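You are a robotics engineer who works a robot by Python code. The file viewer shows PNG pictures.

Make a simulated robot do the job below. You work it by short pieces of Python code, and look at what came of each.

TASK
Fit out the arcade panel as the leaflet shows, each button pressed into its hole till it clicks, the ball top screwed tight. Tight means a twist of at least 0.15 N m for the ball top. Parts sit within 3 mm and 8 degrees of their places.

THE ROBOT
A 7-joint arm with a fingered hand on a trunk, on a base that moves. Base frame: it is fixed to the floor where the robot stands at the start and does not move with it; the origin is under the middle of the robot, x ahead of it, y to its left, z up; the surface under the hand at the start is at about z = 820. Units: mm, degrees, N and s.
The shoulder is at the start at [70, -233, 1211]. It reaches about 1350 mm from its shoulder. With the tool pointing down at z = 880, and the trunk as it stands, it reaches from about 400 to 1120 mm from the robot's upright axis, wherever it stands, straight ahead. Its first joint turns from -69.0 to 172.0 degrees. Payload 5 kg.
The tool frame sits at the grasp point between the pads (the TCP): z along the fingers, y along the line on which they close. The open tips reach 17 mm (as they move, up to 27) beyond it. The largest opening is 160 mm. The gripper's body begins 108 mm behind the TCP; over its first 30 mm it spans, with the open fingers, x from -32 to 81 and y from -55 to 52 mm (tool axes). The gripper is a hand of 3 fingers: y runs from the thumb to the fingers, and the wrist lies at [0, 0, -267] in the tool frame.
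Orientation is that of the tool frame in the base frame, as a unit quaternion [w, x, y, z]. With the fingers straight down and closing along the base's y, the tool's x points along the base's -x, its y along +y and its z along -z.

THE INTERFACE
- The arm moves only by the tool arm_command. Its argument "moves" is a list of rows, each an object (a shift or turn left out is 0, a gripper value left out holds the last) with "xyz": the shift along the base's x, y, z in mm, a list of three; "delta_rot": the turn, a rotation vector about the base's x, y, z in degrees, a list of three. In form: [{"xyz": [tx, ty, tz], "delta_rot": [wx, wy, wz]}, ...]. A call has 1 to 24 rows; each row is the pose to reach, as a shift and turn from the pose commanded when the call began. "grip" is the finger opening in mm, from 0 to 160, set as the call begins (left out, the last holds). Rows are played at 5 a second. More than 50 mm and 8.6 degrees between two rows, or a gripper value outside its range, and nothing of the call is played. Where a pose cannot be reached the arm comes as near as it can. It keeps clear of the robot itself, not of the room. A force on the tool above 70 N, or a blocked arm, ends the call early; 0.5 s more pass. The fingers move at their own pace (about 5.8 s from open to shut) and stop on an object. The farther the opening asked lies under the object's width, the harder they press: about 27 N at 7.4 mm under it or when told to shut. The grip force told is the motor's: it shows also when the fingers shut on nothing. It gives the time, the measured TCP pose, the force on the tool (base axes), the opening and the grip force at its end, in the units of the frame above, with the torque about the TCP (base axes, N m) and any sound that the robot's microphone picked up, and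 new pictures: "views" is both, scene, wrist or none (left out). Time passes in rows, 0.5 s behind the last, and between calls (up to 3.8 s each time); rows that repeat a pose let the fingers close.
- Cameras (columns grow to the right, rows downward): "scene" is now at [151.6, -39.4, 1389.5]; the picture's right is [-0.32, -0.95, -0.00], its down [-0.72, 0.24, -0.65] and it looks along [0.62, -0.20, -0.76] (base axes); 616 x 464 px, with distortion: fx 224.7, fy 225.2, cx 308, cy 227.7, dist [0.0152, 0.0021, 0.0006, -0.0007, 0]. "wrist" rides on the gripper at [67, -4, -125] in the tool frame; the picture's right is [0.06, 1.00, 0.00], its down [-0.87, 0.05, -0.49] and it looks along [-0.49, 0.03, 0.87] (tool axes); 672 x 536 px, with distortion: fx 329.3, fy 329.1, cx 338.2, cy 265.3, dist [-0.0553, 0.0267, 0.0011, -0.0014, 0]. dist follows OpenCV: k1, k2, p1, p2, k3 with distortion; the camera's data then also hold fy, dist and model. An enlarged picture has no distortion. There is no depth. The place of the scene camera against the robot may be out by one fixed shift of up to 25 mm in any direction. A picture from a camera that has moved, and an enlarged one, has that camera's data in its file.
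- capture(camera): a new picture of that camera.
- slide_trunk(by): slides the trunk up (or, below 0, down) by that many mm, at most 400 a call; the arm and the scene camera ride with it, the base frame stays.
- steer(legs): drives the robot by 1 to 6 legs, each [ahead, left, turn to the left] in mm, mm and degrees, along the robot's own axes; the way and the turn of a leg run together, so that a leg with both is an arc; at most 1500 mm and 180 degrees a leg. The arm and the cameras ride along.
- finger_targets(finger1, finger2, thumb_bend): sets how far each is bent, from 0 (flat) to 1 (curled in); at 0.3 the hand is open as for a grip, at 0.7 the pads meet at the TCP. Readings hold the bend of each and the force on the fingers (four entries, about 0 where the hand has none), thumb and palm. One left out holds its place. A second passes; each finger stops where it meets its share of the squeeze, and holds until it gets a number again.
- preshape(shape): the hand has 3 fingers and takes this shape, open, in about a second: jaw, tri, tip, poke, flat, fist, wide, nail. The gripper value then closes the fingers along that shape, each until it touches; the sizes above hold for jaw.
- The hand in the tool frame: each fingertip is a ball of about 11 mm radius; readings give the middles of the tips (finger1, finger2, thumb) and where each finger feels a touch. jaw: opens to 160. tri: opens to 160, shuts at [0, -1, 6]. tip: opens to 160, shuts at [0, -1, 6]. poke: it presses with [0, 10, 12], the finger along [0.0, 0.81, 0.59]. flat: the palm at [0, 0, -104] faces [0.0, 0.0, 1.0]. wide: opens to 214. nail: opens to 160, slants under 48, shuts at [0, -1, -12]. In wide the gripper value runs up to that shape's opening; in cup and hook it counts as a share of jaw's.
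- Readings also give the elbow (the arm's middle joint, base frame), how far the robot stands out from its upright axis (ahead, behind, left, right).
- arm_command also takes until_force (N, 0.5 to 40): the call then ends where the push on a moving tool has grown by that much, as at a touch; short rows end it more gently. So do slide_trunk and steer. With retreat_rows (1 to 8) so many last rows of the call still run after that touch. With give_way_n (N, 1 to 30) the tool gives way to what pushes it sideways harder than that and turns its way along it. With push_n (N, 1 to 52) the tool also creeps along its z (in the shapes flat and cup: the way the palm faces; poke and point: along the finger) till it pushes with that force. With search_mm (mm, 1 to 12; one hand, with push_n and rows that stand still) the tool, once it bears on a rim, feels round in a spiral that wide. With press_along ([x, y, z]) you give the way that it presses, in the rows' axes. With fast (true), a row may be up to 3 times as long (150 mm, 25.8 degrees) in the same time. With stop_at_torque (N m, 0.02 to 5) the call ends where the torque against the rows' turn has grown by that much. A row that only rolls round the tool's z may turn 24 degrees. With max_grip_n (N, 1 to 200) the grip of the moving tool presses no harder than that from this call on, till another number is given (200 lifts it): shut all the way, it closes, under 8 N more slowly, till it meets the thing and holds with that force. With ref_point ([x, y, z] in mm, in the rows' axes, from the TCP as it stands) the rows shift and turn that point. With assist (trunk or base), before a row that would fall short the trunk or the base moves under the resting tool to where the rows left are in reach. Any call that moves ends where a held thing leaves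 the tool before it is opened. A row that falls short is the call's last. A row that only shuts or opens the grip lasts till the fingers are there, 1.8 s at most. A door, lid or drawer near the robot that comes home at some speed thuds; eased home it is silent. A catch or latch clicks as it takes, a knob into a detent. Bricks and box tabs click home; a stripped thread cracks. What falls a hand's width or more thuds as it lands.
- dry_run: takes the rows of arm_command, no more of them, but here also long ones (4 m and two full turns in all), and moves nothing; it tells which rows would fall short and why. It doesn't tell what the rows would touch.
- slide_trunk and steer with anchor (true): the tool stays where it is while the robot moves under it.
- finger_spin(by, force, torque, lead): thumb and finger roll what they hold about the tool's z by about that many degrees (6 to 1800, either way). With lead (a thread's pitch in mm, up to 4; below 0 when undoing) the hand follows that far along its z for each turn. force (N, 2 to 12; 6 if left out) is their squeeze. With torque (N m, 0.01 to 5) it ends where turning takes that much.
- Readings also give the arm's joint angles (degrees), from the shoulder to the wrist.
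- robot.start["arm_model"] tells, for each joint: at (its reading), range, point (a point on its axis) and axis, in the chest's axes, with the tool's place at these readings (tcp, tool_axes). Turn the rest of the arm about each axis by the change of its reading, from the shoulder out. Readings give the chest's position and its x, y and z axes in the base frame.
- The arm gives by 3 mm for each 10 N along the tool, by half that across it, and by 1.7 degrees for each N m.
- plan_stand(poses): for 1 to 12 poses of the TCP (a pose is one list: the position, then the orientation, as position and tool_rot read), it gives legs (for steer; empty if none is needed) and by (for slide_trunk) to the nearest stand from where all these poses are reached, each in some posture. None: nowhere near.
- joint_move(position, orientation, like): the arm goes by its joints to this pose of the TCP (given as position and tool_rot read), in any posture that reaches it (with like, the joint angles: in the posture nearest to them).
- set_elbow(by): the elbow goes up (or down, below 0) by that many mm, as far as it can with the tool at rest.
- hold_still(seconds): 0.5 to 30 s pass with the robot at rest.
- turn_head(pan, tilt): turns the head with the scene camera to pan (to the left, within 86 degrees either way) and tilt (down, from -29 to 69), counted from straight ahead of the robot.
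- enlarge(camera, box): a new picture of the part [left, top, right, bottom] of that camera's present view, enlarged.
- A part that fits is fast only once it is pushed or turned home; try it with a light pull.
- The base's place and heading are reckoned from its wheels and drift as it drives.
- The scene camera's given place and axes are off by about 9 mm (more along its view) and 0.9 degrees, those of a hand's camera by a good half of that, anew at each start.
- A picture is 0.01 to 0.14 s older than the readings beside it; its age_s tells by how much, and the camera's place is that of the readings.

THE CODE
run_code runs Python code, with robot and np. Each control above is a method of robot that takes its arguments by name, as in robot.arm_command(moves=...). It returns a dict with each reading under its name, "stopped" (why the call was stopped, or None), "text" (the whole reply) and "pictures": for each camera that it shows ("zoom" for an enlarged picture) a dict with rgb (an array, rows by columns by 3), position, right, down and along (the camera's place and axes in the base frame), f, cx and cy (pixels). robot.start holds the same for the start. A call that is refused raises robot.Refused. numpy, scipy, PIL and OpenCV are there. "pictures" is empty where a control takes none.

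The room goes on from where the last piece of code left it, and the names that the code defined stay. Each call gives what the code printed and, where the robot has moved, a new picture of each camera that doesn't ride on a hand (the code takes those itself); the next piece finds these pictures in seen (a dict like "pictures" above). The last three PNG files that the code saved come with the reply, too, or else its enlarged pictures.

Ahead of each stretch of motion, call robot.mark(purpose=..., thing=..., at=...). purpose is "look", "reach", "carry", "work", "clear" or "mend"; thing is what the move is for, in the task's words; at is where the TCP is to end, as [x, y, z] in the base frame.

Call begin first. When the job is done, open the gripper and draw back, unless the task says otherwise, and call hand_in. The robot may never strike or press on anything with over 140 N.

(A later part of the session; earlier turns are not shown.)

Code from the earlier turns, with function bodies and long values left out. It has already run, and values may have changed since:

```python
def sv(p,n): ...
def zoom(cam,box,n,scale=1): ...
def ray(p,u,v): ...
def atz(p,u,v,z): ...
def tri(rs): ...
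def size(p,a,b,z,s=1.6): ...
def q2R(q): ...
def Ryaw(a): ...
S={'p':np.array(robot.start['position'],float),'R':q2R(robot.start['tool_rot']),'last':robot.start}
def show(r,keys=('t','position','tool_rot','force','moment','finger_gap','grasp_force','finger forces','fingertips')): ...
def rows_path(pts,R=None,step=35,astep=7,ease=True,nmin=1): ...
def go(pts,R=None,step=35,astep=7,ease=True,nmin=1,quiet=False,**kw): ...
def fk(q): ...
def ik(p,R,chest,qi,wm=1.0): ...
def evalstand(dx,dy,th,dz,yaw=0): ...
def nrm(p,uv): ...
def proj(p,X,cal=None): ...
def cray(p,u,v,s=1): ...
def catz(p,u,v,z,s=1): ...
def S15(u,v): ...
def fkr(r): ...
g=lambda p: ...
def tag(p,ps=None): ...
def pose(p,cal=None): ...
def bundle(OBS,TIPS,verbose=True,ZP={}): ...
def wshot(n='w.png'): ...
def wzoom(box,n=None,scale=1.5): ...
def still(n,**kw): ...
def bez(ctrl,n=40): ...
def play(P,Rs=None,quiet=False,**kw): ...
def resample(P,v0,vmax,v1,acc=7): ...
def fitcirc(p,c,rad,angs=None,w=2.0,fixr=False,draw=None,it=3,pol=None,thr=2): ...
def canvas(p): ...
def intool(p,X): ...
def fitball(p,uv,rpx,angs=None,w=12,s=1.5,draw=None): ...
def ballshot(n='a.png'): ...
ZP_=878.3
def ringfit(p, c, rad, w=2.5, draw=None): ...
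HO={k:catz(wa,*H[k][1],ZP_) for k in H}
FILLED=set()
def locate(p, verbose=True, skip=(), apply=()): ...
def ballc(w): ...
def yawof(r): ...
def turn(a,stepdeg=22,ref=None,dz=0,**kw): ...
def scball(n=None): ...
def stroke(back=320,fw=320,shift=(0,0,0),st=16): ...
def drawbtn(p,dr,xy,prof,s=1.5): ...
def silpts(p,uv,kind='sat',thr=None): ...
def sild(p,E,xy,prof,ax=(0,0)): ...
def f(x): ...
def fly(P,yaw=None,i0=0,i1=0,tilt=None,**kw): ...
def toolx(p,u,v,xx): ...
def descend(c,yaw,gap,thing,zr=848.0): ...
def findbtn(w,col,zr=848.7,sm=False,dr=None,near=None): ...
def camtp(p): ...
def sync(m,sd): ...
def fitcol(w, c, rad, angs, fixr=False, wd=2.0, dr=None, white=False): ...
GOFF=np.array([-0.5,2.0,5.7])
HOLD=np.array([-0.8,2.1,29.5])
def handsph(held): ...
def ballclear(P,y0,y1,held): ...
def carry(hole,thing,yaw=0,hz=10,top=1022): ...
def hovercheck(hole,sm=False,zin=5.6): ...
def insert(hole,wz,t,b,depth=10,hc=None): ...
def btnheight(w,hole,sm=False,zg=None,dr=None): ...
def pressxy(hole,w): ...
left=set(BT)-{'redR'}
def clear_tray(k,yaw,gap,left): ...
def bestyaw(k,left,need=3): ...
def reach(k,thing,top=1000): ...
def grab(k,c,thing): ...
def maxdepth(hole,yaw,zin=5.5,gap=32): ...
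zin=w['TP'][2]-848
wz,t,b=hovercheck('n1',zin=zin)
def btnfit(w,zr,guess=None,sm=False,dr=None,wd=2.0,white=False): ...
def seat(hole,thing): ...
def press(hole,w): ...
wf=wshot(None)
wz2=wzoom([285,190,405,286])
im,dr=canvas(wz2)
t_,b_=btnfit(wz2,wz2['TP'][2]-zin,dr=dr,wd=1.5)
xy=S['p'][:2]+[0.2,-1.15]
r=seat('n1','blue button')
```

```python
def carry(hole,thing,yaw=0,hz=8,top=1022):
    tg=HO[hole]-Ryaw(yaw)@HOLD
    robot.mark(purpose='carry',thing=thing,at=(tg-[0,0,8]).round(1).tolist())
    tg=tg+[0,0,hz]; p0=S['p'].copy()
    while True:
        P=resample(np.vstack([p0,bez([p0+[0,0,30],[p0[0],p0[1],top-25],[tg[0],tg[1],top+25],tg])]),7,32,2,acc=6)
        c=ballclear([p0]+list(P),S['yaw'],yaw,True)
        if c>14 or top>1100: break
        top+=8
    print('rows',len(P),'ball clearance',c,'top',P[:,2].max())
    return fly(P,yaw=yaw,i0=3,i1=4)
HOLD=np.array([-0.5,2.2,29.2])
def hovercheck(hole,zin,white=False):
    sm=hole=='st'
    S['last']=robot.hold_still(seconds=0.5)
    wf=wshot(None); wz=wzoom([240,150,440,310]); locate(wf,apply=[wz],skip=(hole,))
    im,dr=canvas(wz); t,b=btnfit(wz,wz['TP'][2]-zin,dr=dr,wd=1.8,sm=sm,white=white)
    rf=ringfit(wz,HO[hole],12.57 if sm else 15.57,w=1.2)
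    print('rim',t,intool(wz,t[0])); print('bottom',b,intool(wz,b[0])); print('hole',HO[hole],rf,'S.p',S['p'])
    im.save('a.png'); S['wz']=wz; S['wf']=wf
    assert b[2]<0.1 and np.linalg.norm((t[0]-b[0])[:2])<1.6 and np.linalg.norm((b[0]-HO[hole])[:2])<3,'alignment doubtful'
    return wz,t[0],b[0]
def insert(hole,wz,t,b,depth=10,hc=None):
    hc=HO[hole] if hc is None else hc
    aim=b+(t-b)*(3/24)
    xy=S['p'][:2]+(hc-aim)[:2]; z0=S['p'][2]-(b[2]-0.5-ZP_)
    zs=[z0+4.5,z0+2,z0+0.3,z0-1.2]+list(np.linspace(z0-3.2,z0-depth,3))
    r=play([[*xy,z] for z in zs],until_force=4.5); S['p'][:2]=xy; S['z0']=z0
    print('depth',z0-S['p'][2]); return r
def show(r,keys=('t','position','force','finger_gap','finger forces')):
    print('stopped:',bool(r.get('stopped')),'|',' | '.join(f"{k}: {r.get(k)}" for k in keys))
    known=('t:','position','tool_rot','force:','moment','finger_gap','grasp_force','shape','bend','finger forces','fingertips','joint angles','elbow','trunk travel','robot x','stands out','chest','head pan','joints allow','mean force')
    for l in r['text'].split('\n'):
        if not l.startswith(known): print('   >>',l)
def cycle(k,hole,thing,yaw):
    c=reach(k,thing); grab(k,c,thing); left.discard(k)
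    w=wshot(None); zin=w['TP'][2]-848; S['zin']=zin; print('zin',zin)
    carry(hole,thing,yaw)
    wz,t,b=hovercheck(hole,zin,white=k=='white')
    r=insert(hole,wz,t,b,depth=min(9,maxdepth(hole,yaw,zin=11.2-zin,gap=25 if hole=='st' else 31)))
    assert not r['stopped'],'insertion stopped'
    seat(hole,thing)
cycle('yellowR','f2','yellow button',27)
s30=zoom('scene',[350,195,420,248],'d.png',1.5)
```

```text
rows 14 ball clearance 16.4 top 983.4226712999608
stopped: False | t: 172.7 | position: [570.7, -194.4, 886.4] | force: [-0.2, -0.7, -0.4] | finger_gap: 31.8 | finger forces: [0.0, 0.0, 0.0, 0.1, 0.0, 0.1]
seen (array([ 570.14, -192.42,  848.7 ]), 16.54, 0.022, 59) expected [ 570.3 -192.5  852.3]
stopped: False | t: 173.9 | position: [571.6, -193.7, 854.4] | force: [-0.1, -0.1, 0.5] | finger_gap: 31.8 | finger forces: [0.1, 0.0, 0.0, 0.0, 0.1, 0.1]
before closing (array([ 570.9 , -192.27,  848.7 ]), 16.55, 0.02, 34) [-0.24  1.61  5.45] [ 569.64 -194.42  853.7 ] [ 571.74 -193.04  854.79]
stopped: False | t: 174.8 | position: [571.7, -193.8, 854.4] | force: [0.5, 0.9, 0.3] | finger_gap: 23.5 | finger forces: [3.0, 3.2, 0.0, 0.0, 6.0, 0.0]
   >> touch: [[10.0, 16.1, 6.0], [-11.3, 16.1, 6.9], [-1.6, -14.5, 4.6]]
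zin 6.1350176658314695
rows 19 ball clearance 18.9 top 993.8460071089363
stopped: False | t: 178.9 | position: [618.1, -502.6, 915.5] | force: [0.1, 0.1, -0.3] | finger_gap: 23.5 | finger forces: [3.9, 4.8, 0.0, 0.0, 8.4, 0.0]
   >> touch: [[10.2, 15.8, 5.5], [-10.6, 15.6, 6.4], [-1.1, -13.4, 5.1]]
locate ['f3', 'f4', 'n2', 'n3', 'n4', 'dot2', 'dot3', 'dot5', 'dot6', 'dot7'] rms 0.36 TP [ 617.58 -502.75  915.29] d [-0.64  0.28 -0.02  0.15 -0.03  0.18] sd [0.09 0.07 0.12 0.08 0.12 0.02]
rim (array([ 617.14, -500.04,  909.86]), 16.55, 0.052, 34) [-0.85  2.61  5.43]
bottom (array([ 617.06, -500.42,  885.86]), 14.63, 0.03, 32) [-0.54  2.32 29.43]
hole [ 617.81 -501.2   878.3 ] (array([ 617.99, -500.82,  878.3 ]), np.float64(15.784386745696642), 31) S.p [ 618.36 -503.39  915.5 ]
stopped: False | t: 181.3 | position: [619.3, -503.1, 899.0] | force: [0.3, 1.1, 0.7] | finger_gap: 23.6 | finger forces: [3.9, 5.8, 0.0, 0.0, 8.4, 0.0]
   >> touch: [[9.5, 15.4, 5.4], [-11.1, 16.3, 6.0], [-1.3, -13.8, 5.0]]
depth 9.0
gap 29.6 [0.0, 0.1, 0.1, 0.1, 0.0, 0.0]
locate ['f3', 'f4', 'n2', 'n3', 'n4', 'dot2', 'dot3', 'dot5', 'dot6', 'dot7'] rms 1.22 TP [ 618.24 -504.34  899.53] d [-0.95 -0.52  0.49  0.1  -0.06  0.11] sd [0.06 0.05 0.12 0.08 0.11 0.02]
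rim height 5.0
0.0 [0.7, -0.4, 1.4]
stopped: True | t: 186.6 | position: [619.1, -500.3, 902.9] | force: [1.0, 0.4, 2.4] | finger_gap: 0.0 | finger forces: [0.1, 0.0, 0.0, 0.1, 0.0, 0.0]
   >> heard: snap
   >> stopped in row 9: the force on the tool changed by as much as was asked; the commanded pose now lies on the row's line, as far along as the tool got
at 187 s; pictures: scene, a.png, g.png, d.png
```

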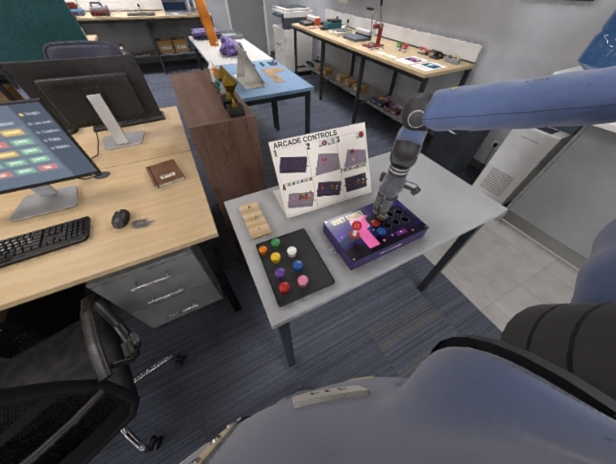

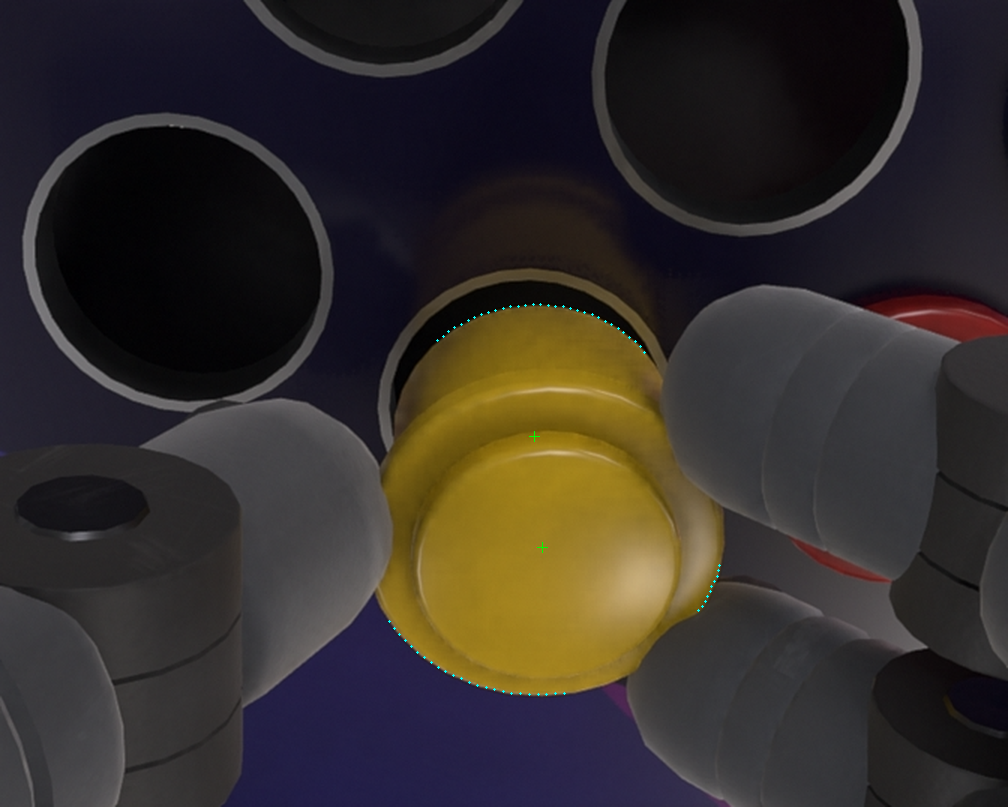

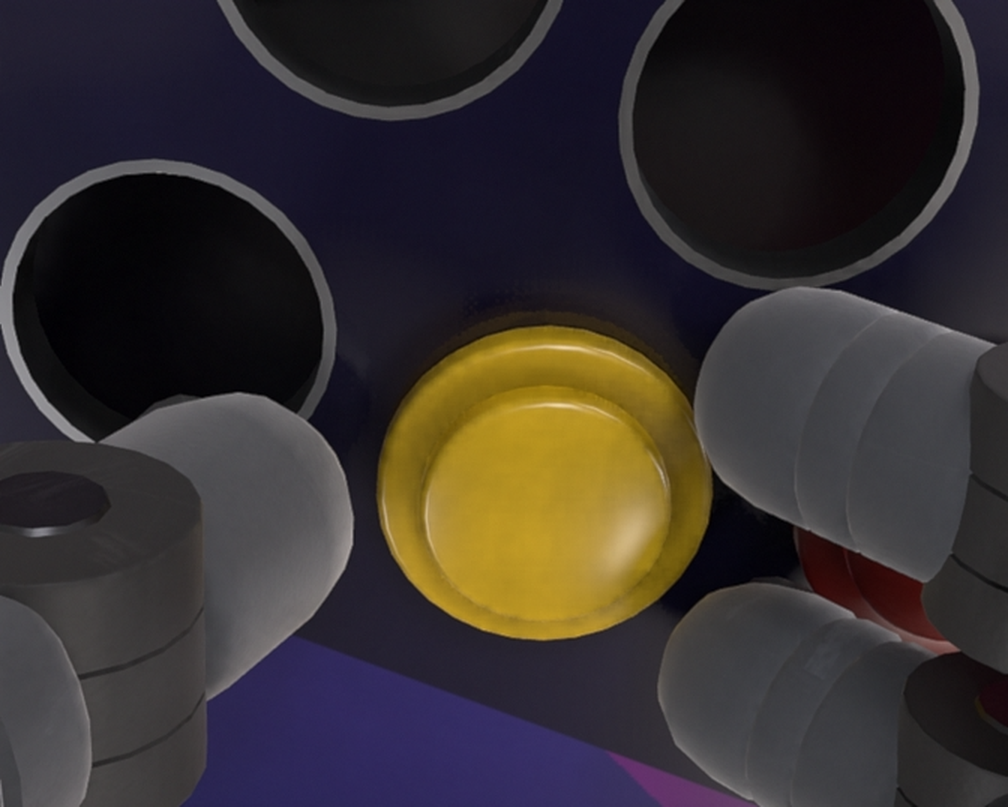

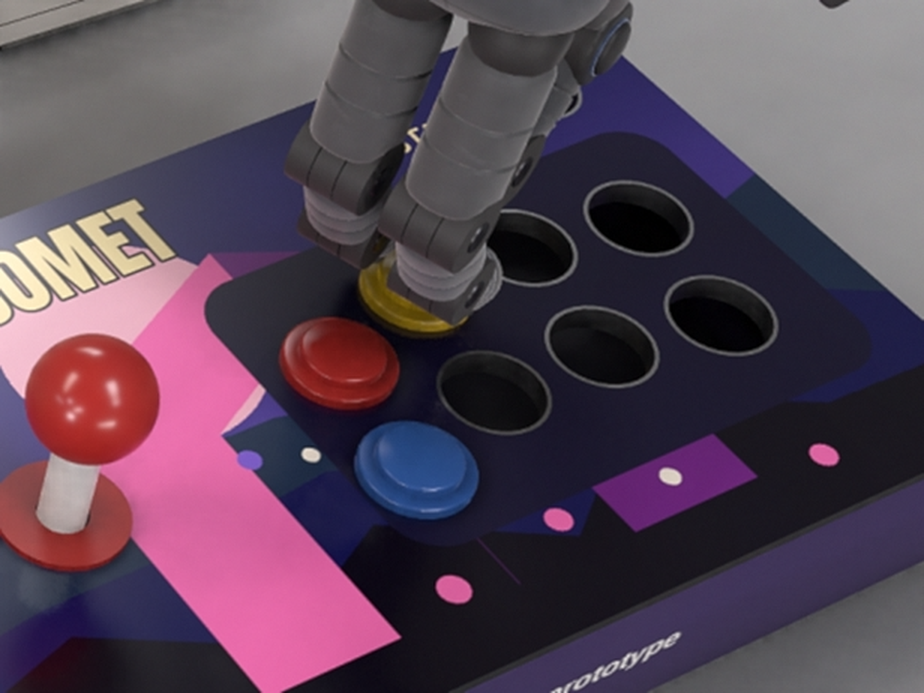

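```python
cycle('green','n2','green button',-31)
s30=zoom('scene',[350,195,420,248],'d.png',1.5)
```

```text
rows 18 ball clearance 25.5 top 977.6609835310582
stopped: False | t: 190.5 | position: [652.4, -87.5, 886.8] | force: [-0.4, -0.2, 0.1] | finger_gap: 34.0 | finger forces: [0.0, 0.0, 0.0, 0.0, 0.0, 0.0]
seen (array([654.82, -86.2 , 848.7 ]), 16.71, 0.109, 59) expected [654.84 -86.76 852.3 ]
stopped: False | t: 191.6 | position: [653.2, -86.9, 852.3] | force: [0.5, 0.0, -0.4] | finger_gap: 34.0 | finger forces: [0.1, 0.0, 0.1, 0.0, 0.1, 0.1]
before closing (array([654.95, -86.42, 848.7 ]), 16.55, 0.047, 34) [-0.63  1.65  4.7 ] [653.24 -87.52 853.7 ] [654.29 -87.64 853.92]
stopped: False | t: 192.9 | position: [653.1, -87.1, 852.7] | force: [-1.1, 0.4, 0.2] | finger_gap: 24.8 | finger forces: [2.9, 3.6, 0.1, 0.0, 5.9, 0.0]
   >> touch: [[8.7, 15.2, 6.9], [-9.3, 15.4, 6.6], [0.1, -15.9, 5.2]]
zin 5.61408622799695
rows 22 ball clearance 21.4 top 993.8619074785129
stopped: False | t: 197.6 | position: [573.6, -503.4, 916.2] | force: [-0.8, 0.3, -0.3] | finger_gap: 24.9 | finger forces: [4.1, 5.0, 0.0, 0.0, 8.6, 0.1]
   >> touch: [[9.1, 15.2, 5.8], [-9.3, 16.1, 5.9], [0.3, -15.4, 4.4]]
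locate ['f4', 'dot2', 'dot3', 'dot4', 'dot5', 'dot6', 'dot7'] rms 0.36 TP [ 573.83 -503.44  916.88] d [ 0.01 -0.31  1.05 -0.03 -0.21  0.17] sd [0.07 0.09 0.11 0.1  0.1  0.03]
rim (array([ 573.69, -501.44,  911.96]), 16.55, 0.092, 26) [1.16 1.63 4.92]
bottom (array([ 575.34, -502.98,  887.96]), 14.63, 0.012, 32) [-0.96  1.06 28.92]
hole [ 575.39 -501.02  878.3 ] (array([ 575.7 , -501.03,  878.3 ]), np.float64(15.678058462172483), 26) S.p [ 573.83 -502.65  915.5 ]
Traceback (most recent call last):
  File "code70", line 1, in <module>
    cycle('green','n2','green button',-31)
    ~~~~~^^^^^^^^^^^^^^^^^^^^^^^^^^^^^^^^^
  File "code69", line 39, in cycle
    wz,t,b=hovercheck(hole,zin,white=k=='white')
           ~~~~~~~~~~^^^^^^^^^^^^^^^^^^^^^^^^^^^
  File "code69", line 21, in hovercheck
    assert b[2]<0.1 and np.linalg.norm((t[0]-b[0])[:2])<1.6 and np.linalg.norm((b[0]-HO[hole])[:2])<3,'alignment doubtful'
           ^^^^^^^^^^^^^^^^^^^^^^^^^^^^^^^^^^^^^^^^^^^^^^^^^^^^^^^^^^^^^^^^^^^^^^^^^^^^^^^^^^^^^^^^^^
AssertionError: alignment doubtful
at 198 s; pictures: scene, h.png, g.png, a.png
```

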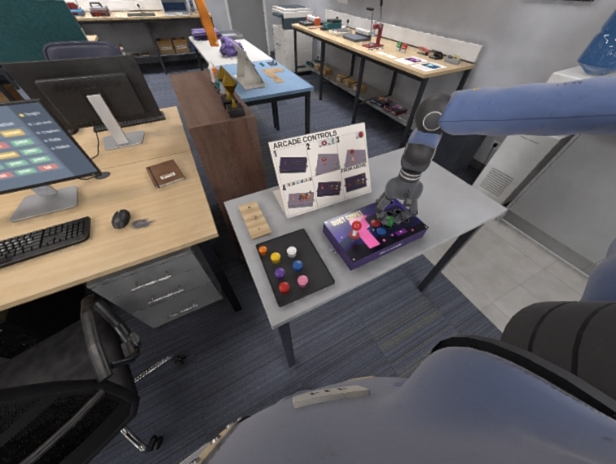

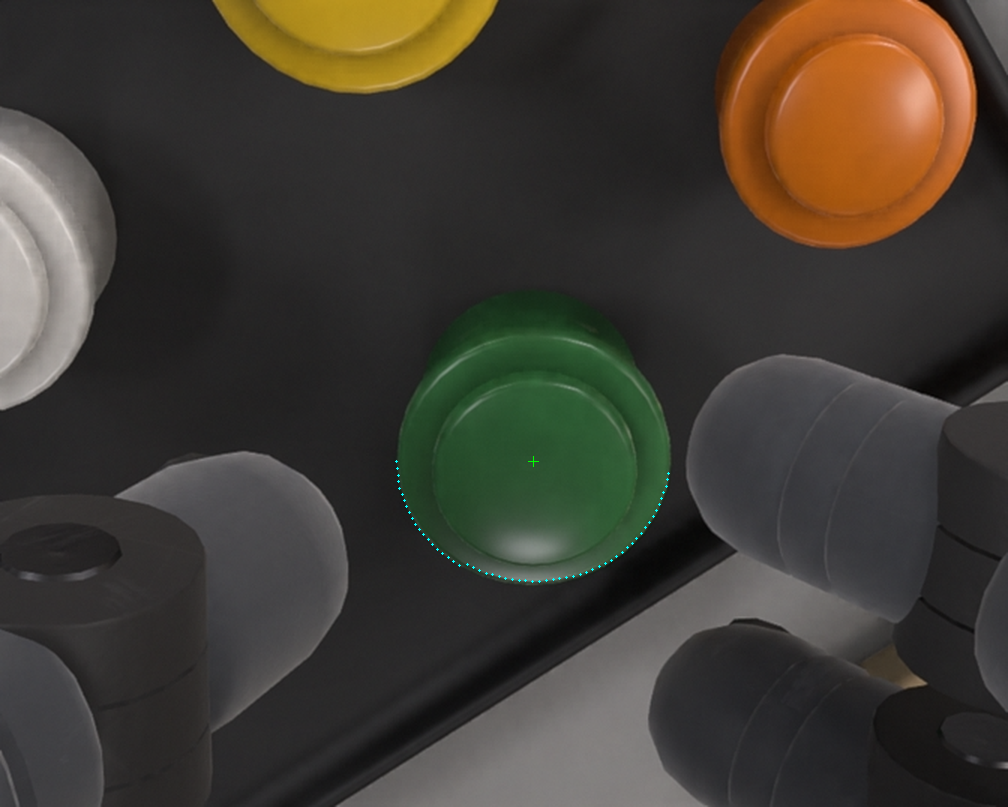

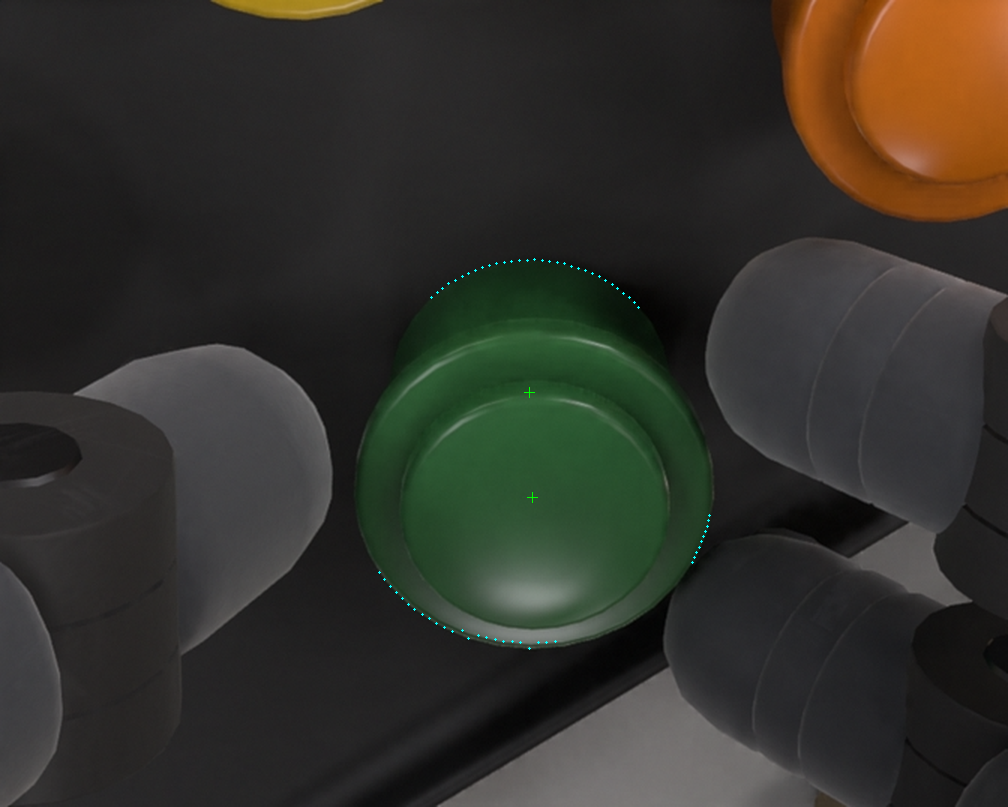

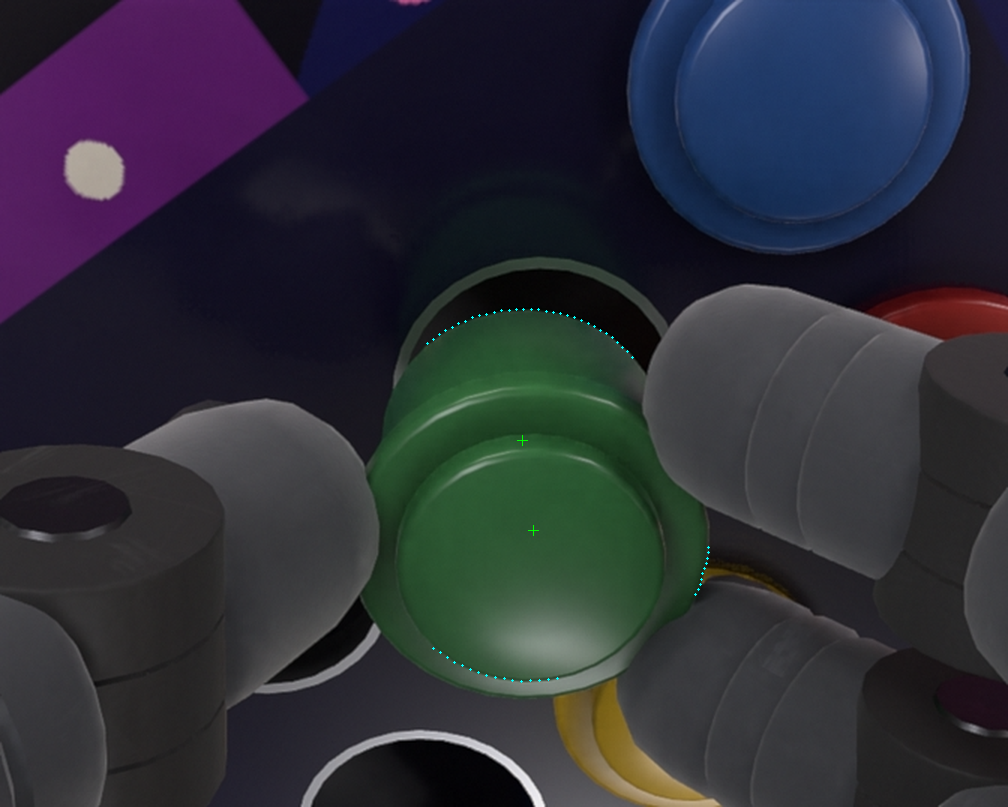

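```python
wz=S['wz']; b=np.array([575.34,-502.98,887.96])
r=insert('n2',wz,b+[0,0,24],b,depth=maxdepth('n2',-31,gap=31),hc=np.array([575.5,-501.1,ZP_]))
assert not r['stopped']
seat('n2','green button')
s30=zoom('scene',[350,195,420,248],'d.png',1.5)
```

```text
stopped: False | t: 199.8 | position: [573.1, -500.9, 899.5] | force: [0.3, -1.3, 3.5] | finger_gap: 24.9 | finger forces: [7.1, 6.4, 0.0, 0.0, 9.7, 0.1]
   >> touch: [[14.9, 16.2, 11.4], [-11.3, 16.4, 7.8], [0.5, -14.5, 4.8]]
depth 8.0
gap 31.6 [1.9, 0.9, 0.1, 0.1, 0.1, 0.0]
locate ['f4', 'dot2', 'dot3', 'dot4', 'dot5', 'dot6', 'dot7'] rms 0.4 TP [ 573.89 -500.74  899.58] d [-0.23  0.16  0.93 -0.01 -0.16  0.17] sd [0.05 0.06 0.09 0.09 0.08 0.03]
rim height 3.9
0.0 [1.4, -0.2, -0.4]
stopped: True | t: 205.2 | position: [576.0, -500.7, 902.4] | force: [0.3, -0.7, 3.5] | finger_gap: 0.0 | finger forces: [0.0, 0.0, 0.0, 0.0, 0.1, 0.1]
   >> heard: snap
   >> stopped in row 8: the force on the tool changed by as much as was asked; the commanded pose now lies on the row's line, as far along as the tool got
at 205 s; pictures: scene, g.png, d.png
```

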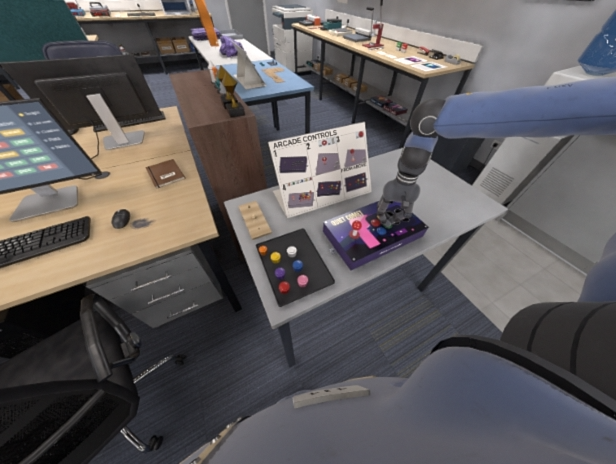

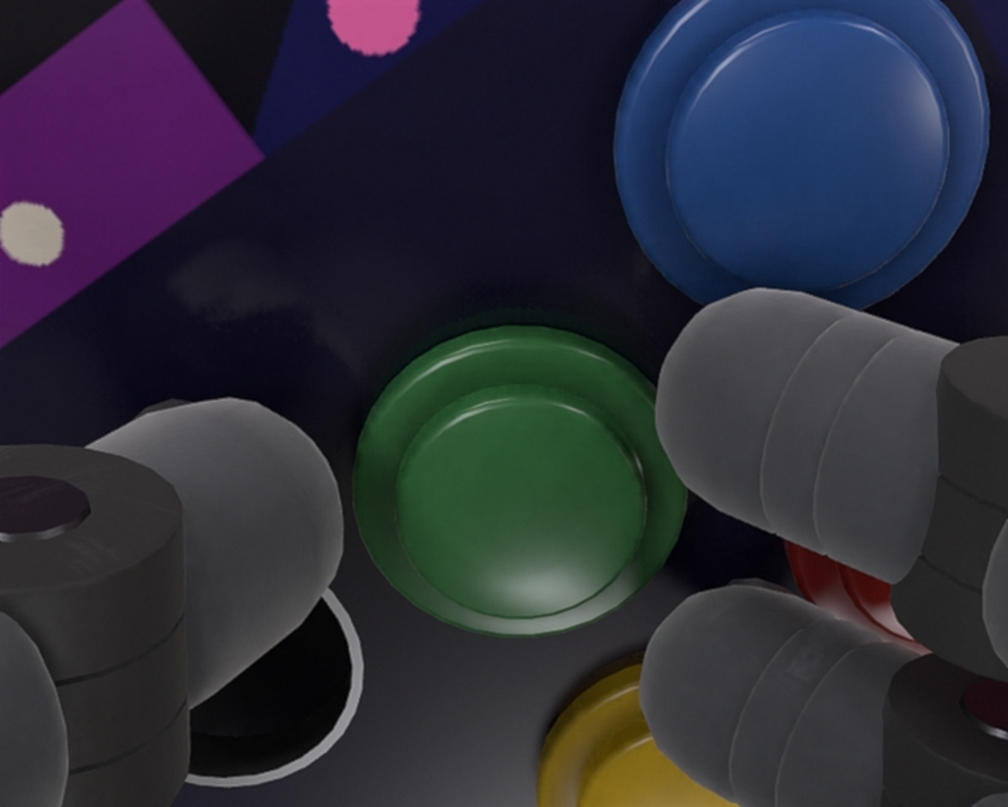

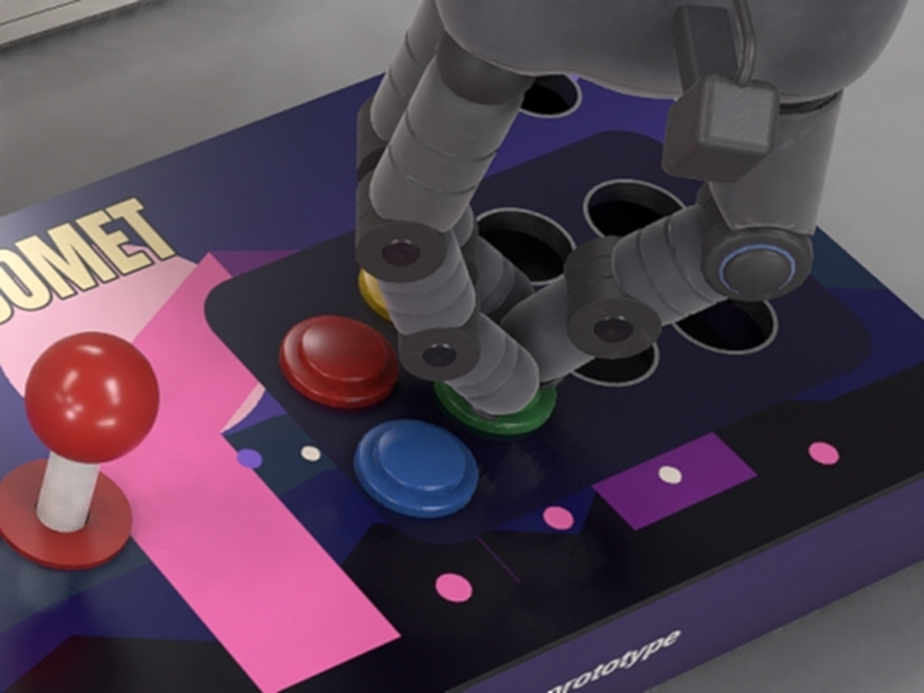

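```python
def hovercheck(hole,zin,white=False):
    sm=hole=='st'
    S['last']=robot.hold_still(seconds=0.5)
    wf=wshot(None); wz=wzoom([240,150,440,310]); S['wz']=wz; S['wf']=wf; locate(wf,apply=[wz],skip=(hole,))
    im,dr=canvas(wz); t,b=btnfit(wz,wz['TP'][2]-zin,dr=dr,wd=1.3,sm=sm,white=white)
    rf=ringfit(wz,HO[hole],12.57 if sm else 15.57,w=1.2)
    print('rim',t,intool(wz,t[0])); print('bottom',b,intool(wz,b[0])); print('hole',HO[hole],rf,'S.p',S['p'])
    im.save('a.png')
    assert b[2]<0.1 and np.linalg.norm((t[0]-b[0])[:2])<1.8 and np.linalg.norm((b[0]-HO[hole])[:2])<3,'alignment doubtful'
    return wz,t[0],b[0]
def cycle(k,hole,thing,yaw,depth):
    c=reach(k,thing); grab(k,c,thing); left.discard(k)
    w=wshot(None); zin=w['TP'][2]-848; S['zin']=zin; print('zin',zin)
    carry(hole,thing,yaw)
    wz,t,b=hovercheck(hole,zin,white=k=='white')
    r=insert(hole,wz,t,b,depth=depth)
    assert not r['stopped'],'insertion stopped'
    seat(hole,thing)
cycle('blueN','f3','blue button',8,6.5)
s30=zoom('scene',[350,195,420,248],'d.png',1.5)
```

```text
rows 16 ball clearance 14.8 top 977.2861516223721
stopped: False | t: 208.9 | position: [535.7, -138.1, 885.3] | force: [-0.6, -0.1, -0.4] | finger_gap: 33.2 | finger forces: [0.0, 0.0, 0.0, 0.1, 0.0, 0.1]
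seen (array([ 537.12, -134.85,  848.7 ]), 16.38, 0.039, 59) expected [ 536.05 -135.43  852.3 ]
stopped: False | t: 210.0 | position: [536.8, -137.6, 854.3] | force: [-0.3, 0.3, -1.1] | finger_gap: 33.2 | finger forces: [0.1, 0.0, 0.0, 0.0, 0.1, 0.1]
before closing (array([ 535.71, -136.33,  848.7 ]), 16.55, 0.137, 34) [1.36 0.67 5.41] [ 536.62 -136.85  853.7 ] [ 538.22 -136.73  854.72]
stopped: False | t: 211.3 | position: [536.6, -137.6, 854.4] | force: [-1.1, -0.5, 0.7] | finger_gap: 25.4 | finger forces: [3.3, 2.6, 0.0, 0.1, 5.7, 0.1]
   >> touch: [[10.3, 16.4, 5.8], [-9.4, 15.2, 6.4], [0.3, -13.4, 4.1]]
zin 6.156107339019741
rows 22 ball clearance 18.0 top 993.8618493410374
stopped: False | t: 216.2 | position: [622.0, -544.0, 916.8] | force: [-0.4, 0.8, -0.6] | finger_gap: 24.1 | finger forces: [4.6, 3.7, 0.0, 0.1, 8.1, 0.1]
   >> touch: [[10.6, 14.7, 5.8], [-9.0, 15.2, 6.2], [0.2, -15.2, 5.8]]
locate ['f4', 'n3', 'n4', 'dot2', 'dot3', 'dot4', 'dot5', 'dot6', 'dot7'] rms 0.4 TP [ 622.44 -542.21  916.42] d [-0.36  0.9   0.5  -0.07 -0.08  0.03] sd [0.07 0.07 0.1  0.07 0.08 0.02]
rim (array([ 621.61, -541.09,  910.96]), 16.55, 0.057, 34) [0.68 1.24 5.45]
bottom (array([ 621.93, -541.18,  886.96]), 14.63, 0.015, 32) [ 0.5   1.1  29.45]
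hole [ 623.28 -540.8   878.3 ] (array([ 623.6 , -540.55,  878.3 ]), np.float64(15.780641165054256), 31) S.p [ 623.1  -543.05  915.5 ]
stopped: False | t: 218.4 | position: [623.7, -542.0, 900.8] | force: [-0.4, 0.2, -0.5] | finger_gap: 24.2 | finger forces: [4.7, 3.8, 0.1, 0.0, 7.9, 0.0]
   >> touch: [[10.5, 14.7, 5.5], [-9.9, 15.3, 6.0], [-0.1, -15.4, 5.6]]
depth 6.5
gap 28.8 [0.0, 0.0, 0.0, 0.0, 0.0, 0.1]
locate ['f4', 'n3', 'n4', 'dot2', 'dot3', 'dot4', 'dot5', 'dot6', 'dot7'] rms 0.42 TP [ 623.83 -541.86  902.84] d [-0.72  0.83  1.68  0.01 -0.03  0.16] sd [0.05 0.05 0.09 0.06 0.07 0.02]
rim height 5.0
0.0 [0.3, -0.3, -0.1]
stopped: True | t: 223.5 | position: [624.2, -541.2, 904.5] | force: [0.5, -0.3, 4.8] | finger_gap: 0.0 | finger forces: [0.0, 0.0, 0.0, 0.0, 0.0, 0.1]
   >> heard: snap
   >> stopped in row 8: the force on the tool changed by as much as was asked; the commanded pose now lies on the row's line, as far along as the tool got
at 224 s; pictures: scene, a.png, g.png, d.png
```

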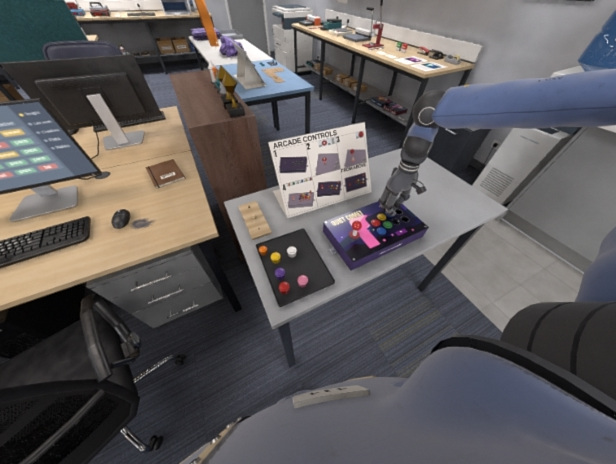

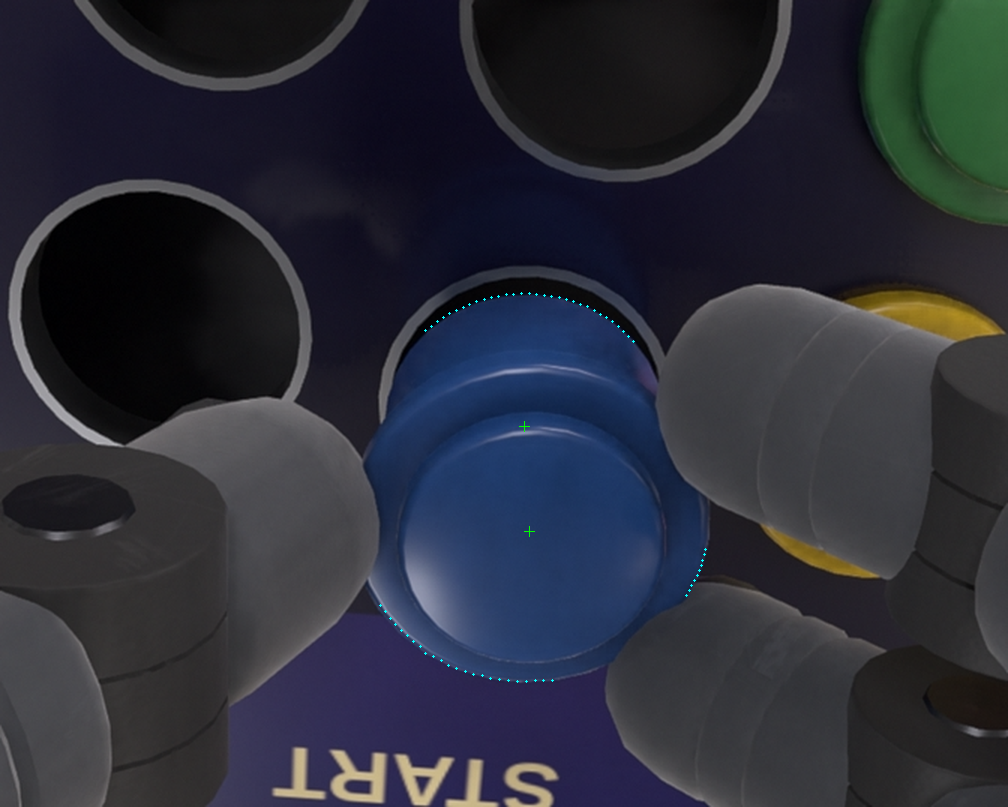

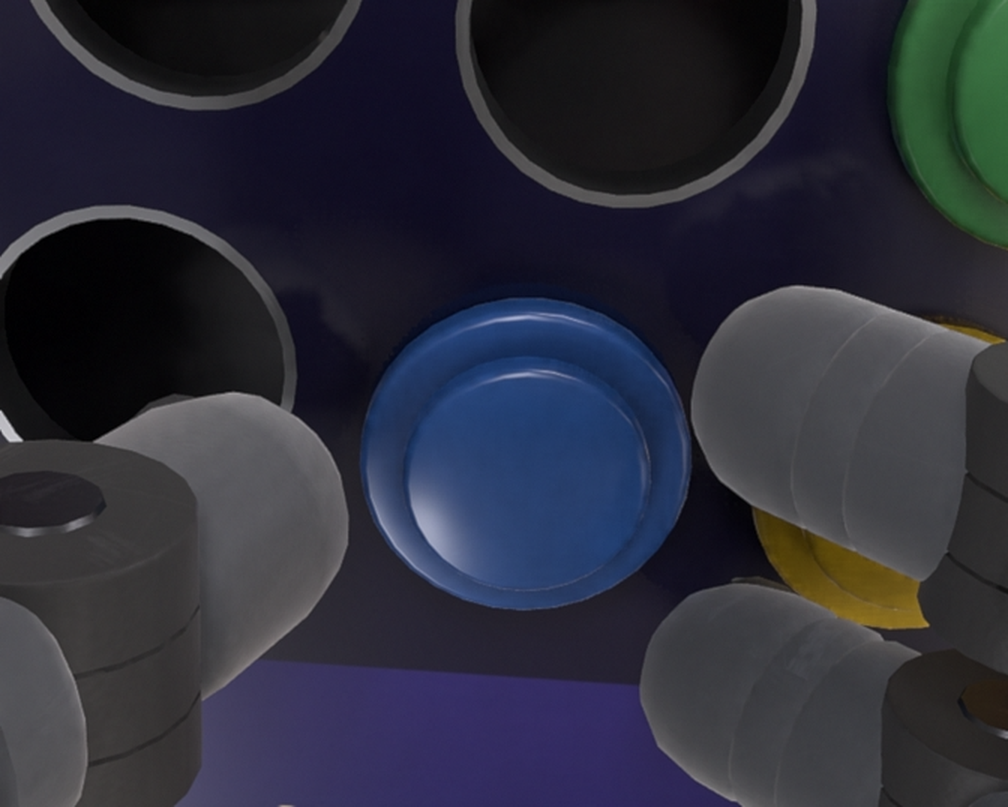

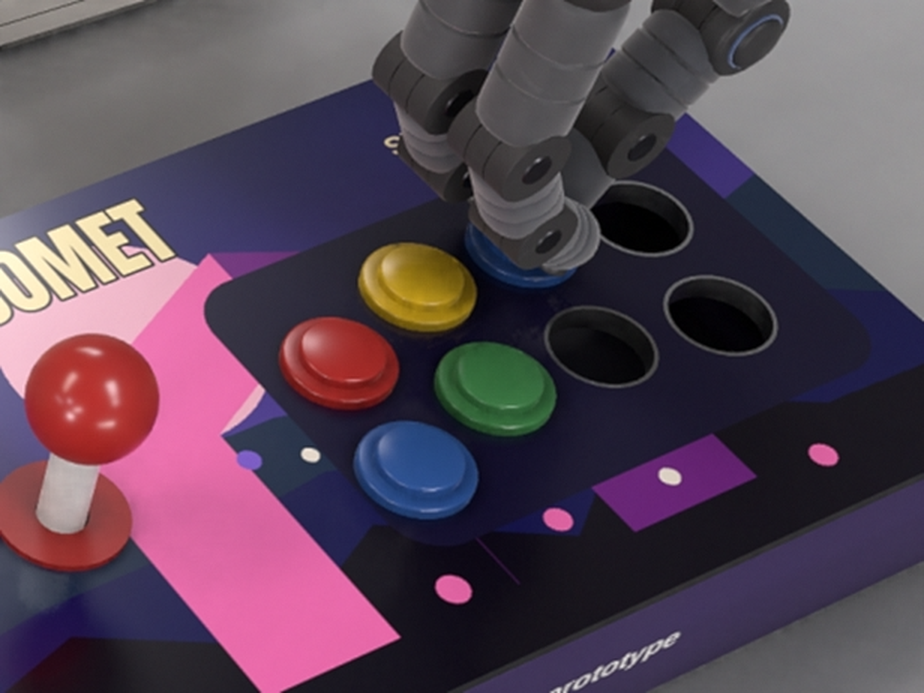

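```python
_res=resample
def resample(P,v0,vmax,v1,acc=7):
    while True:
        Q=_res(P,v0,vmax,v1,acc)
        if len(Q)<=24: return Q
        vmax+=1.5
_fly=fly
def fly(P,yaw=None,i0=0,i1=0,**kw):
    n=len(P); y0=S['yaw']; y1=y0 if yaw is None else yaw; t=np.clip((np.arange(1,n+1)-i0)/(n-i0-i1),0,1)
    tx=robot.dry_run(moves=[{'xyz':(np.array(p)-S['p']).tolist(),'delta_rot':[0,0,float((y1-y0)*a)]} for p,a in zip(P,t)])['text']
    assert 'would fall short' not in tx,tx
    return _fly(P,yaw,i0,i1,**kw)
cycle('redL','n3','red button',8,6.5)
s30=zoom('scene',[350,195,420,248],'d.png',1.5)
```

```text
rows 20 ball clearance 15.6 top 978.0364238668011
stopped: False | t: 228.0 | position: [472.8, -73.6, 885.4] | force: [0.1, 0.8, -0.5] | finger_gap: 33.9 | finger forces: [0.1, 0.0, 0.0, 0.0, 0.0, 0.1]
seen (array([474.89, -71.  , 848.7 ]), 16.56, 0.04, 59) expected [473.8 -72.3 852.3]
stopped: False | t: 229.0 | position: [475.5, -71.5, 852.1] | force: [0.1, -0.1, -0.3] | finger_gap: 33.9 | finger forces: [0.1, 0.0, 0.0, 0.1, 0.1, 0.0]
before closing (array([473.51, -71.62, 848.7 ]), 16.55, 0.127, 34) [1.15 0.86 4.34] [474.39 -73.   853.7 ] [474.41 -72.49 852.64]
stopped: False | t: 230.4 | position: [475.5, -71.2, 852.3] | force: [0.2, 0.8, 0.8] | finger_gap: 24.9 | finger forces: [3.4, 3.4, 0.1, 0.1, 6.5, 0.0]
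   >> touch: [[10.3, 16.0, 6.6], [-11.3, 15.7, 5.7], [-0.4, -15.1, 4.7]]
zin 5.1224006713221115
rows 24 ball clearance 24.0 top 993.829343357119
stopped: False | t: 235.6 | position: [580.2, -543.6, 913.3] | force: [0.2, 0.2, 1.1] | finger_gap: 24.6 | finger forces: [5.3, 5.0, 0.0, 0.1, 9.7, 0.1]
   >> touch: [[10.1, 15.6, 5.8], [-10.2, 14.7, 6.0], [-0.2, -14.1, 4.5]]
locate ['n4', 'dot2', 'dot4', 'dot5', 'dot6', 'dot7'] rms 0.25 TP [ 580.63 -542.48  914.45] d [ 0.13  0.79 -0.04  0.11 -0.12  0.11] sd [0.07 0.09 0.13 0.1  0.08 0.03]
rim (array([ 580.2 , -540.22,  910.02]), 16.55, 0.081, 34) [0.11 2.31 4.42]
bottom (array([ 580.39, -540.62,  886.02]), 14.63, 0.016, 32) [ 0.02  1.93 28.42]
hole [ 580.87 -540.6   878.3 ] (array([ 581.15, -540.38,  878.3 ]), np.float64(15.71853005711831), 33) S.p [ 580.68 -542.85  915.5 ]
stopped: False | t: 237.8 | position: [579.9, -543.2, 899.9] | force: [1.5, -0.4, 0.3] | finger_gap: 24.6 | finger forces: [4.8, 5.1, 0.0, 0.0, 9.9, 0.0]
   >> touch: [[10.2, 16.1, 5.7], [-11.4, 15.5, 5.8], [-0.3, -14.4, 3.8]]
depth 6.5
gap 28.7 [0.0, 0.1, 0.0, 0.0, 0.0, 0.1]
locate ['n4', 'dot4', 'dot5', 'dot6', 'dot7'] rms 0.13 TP [ 580.38 -541.7   900.91] d [-0.35  0.99  0.04 -0.03 -0.18  0.13] sd [0.05 0.07 0.11 0.13 0.08 0.04]
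rim height 4.8
0.0 [0.3, 0.1, -0.3]
stopped: True | t: 242.9 | position: [584.5, -540.5, 903.6] | force: [1.9, -0.6, 3.6] | finger_gap: 0.0 | finger forces: [0.1, 0.0, 0.0, 0.1, 0.1, 0.0]
   >> heard: snap
   >> stopped in row 9: the force on the tool changed by as much as was asked; the commanded pose now lies on the row's line, as far along as the tool got
at 243 s; pictures: scene, a.png, g.png, d.png
```

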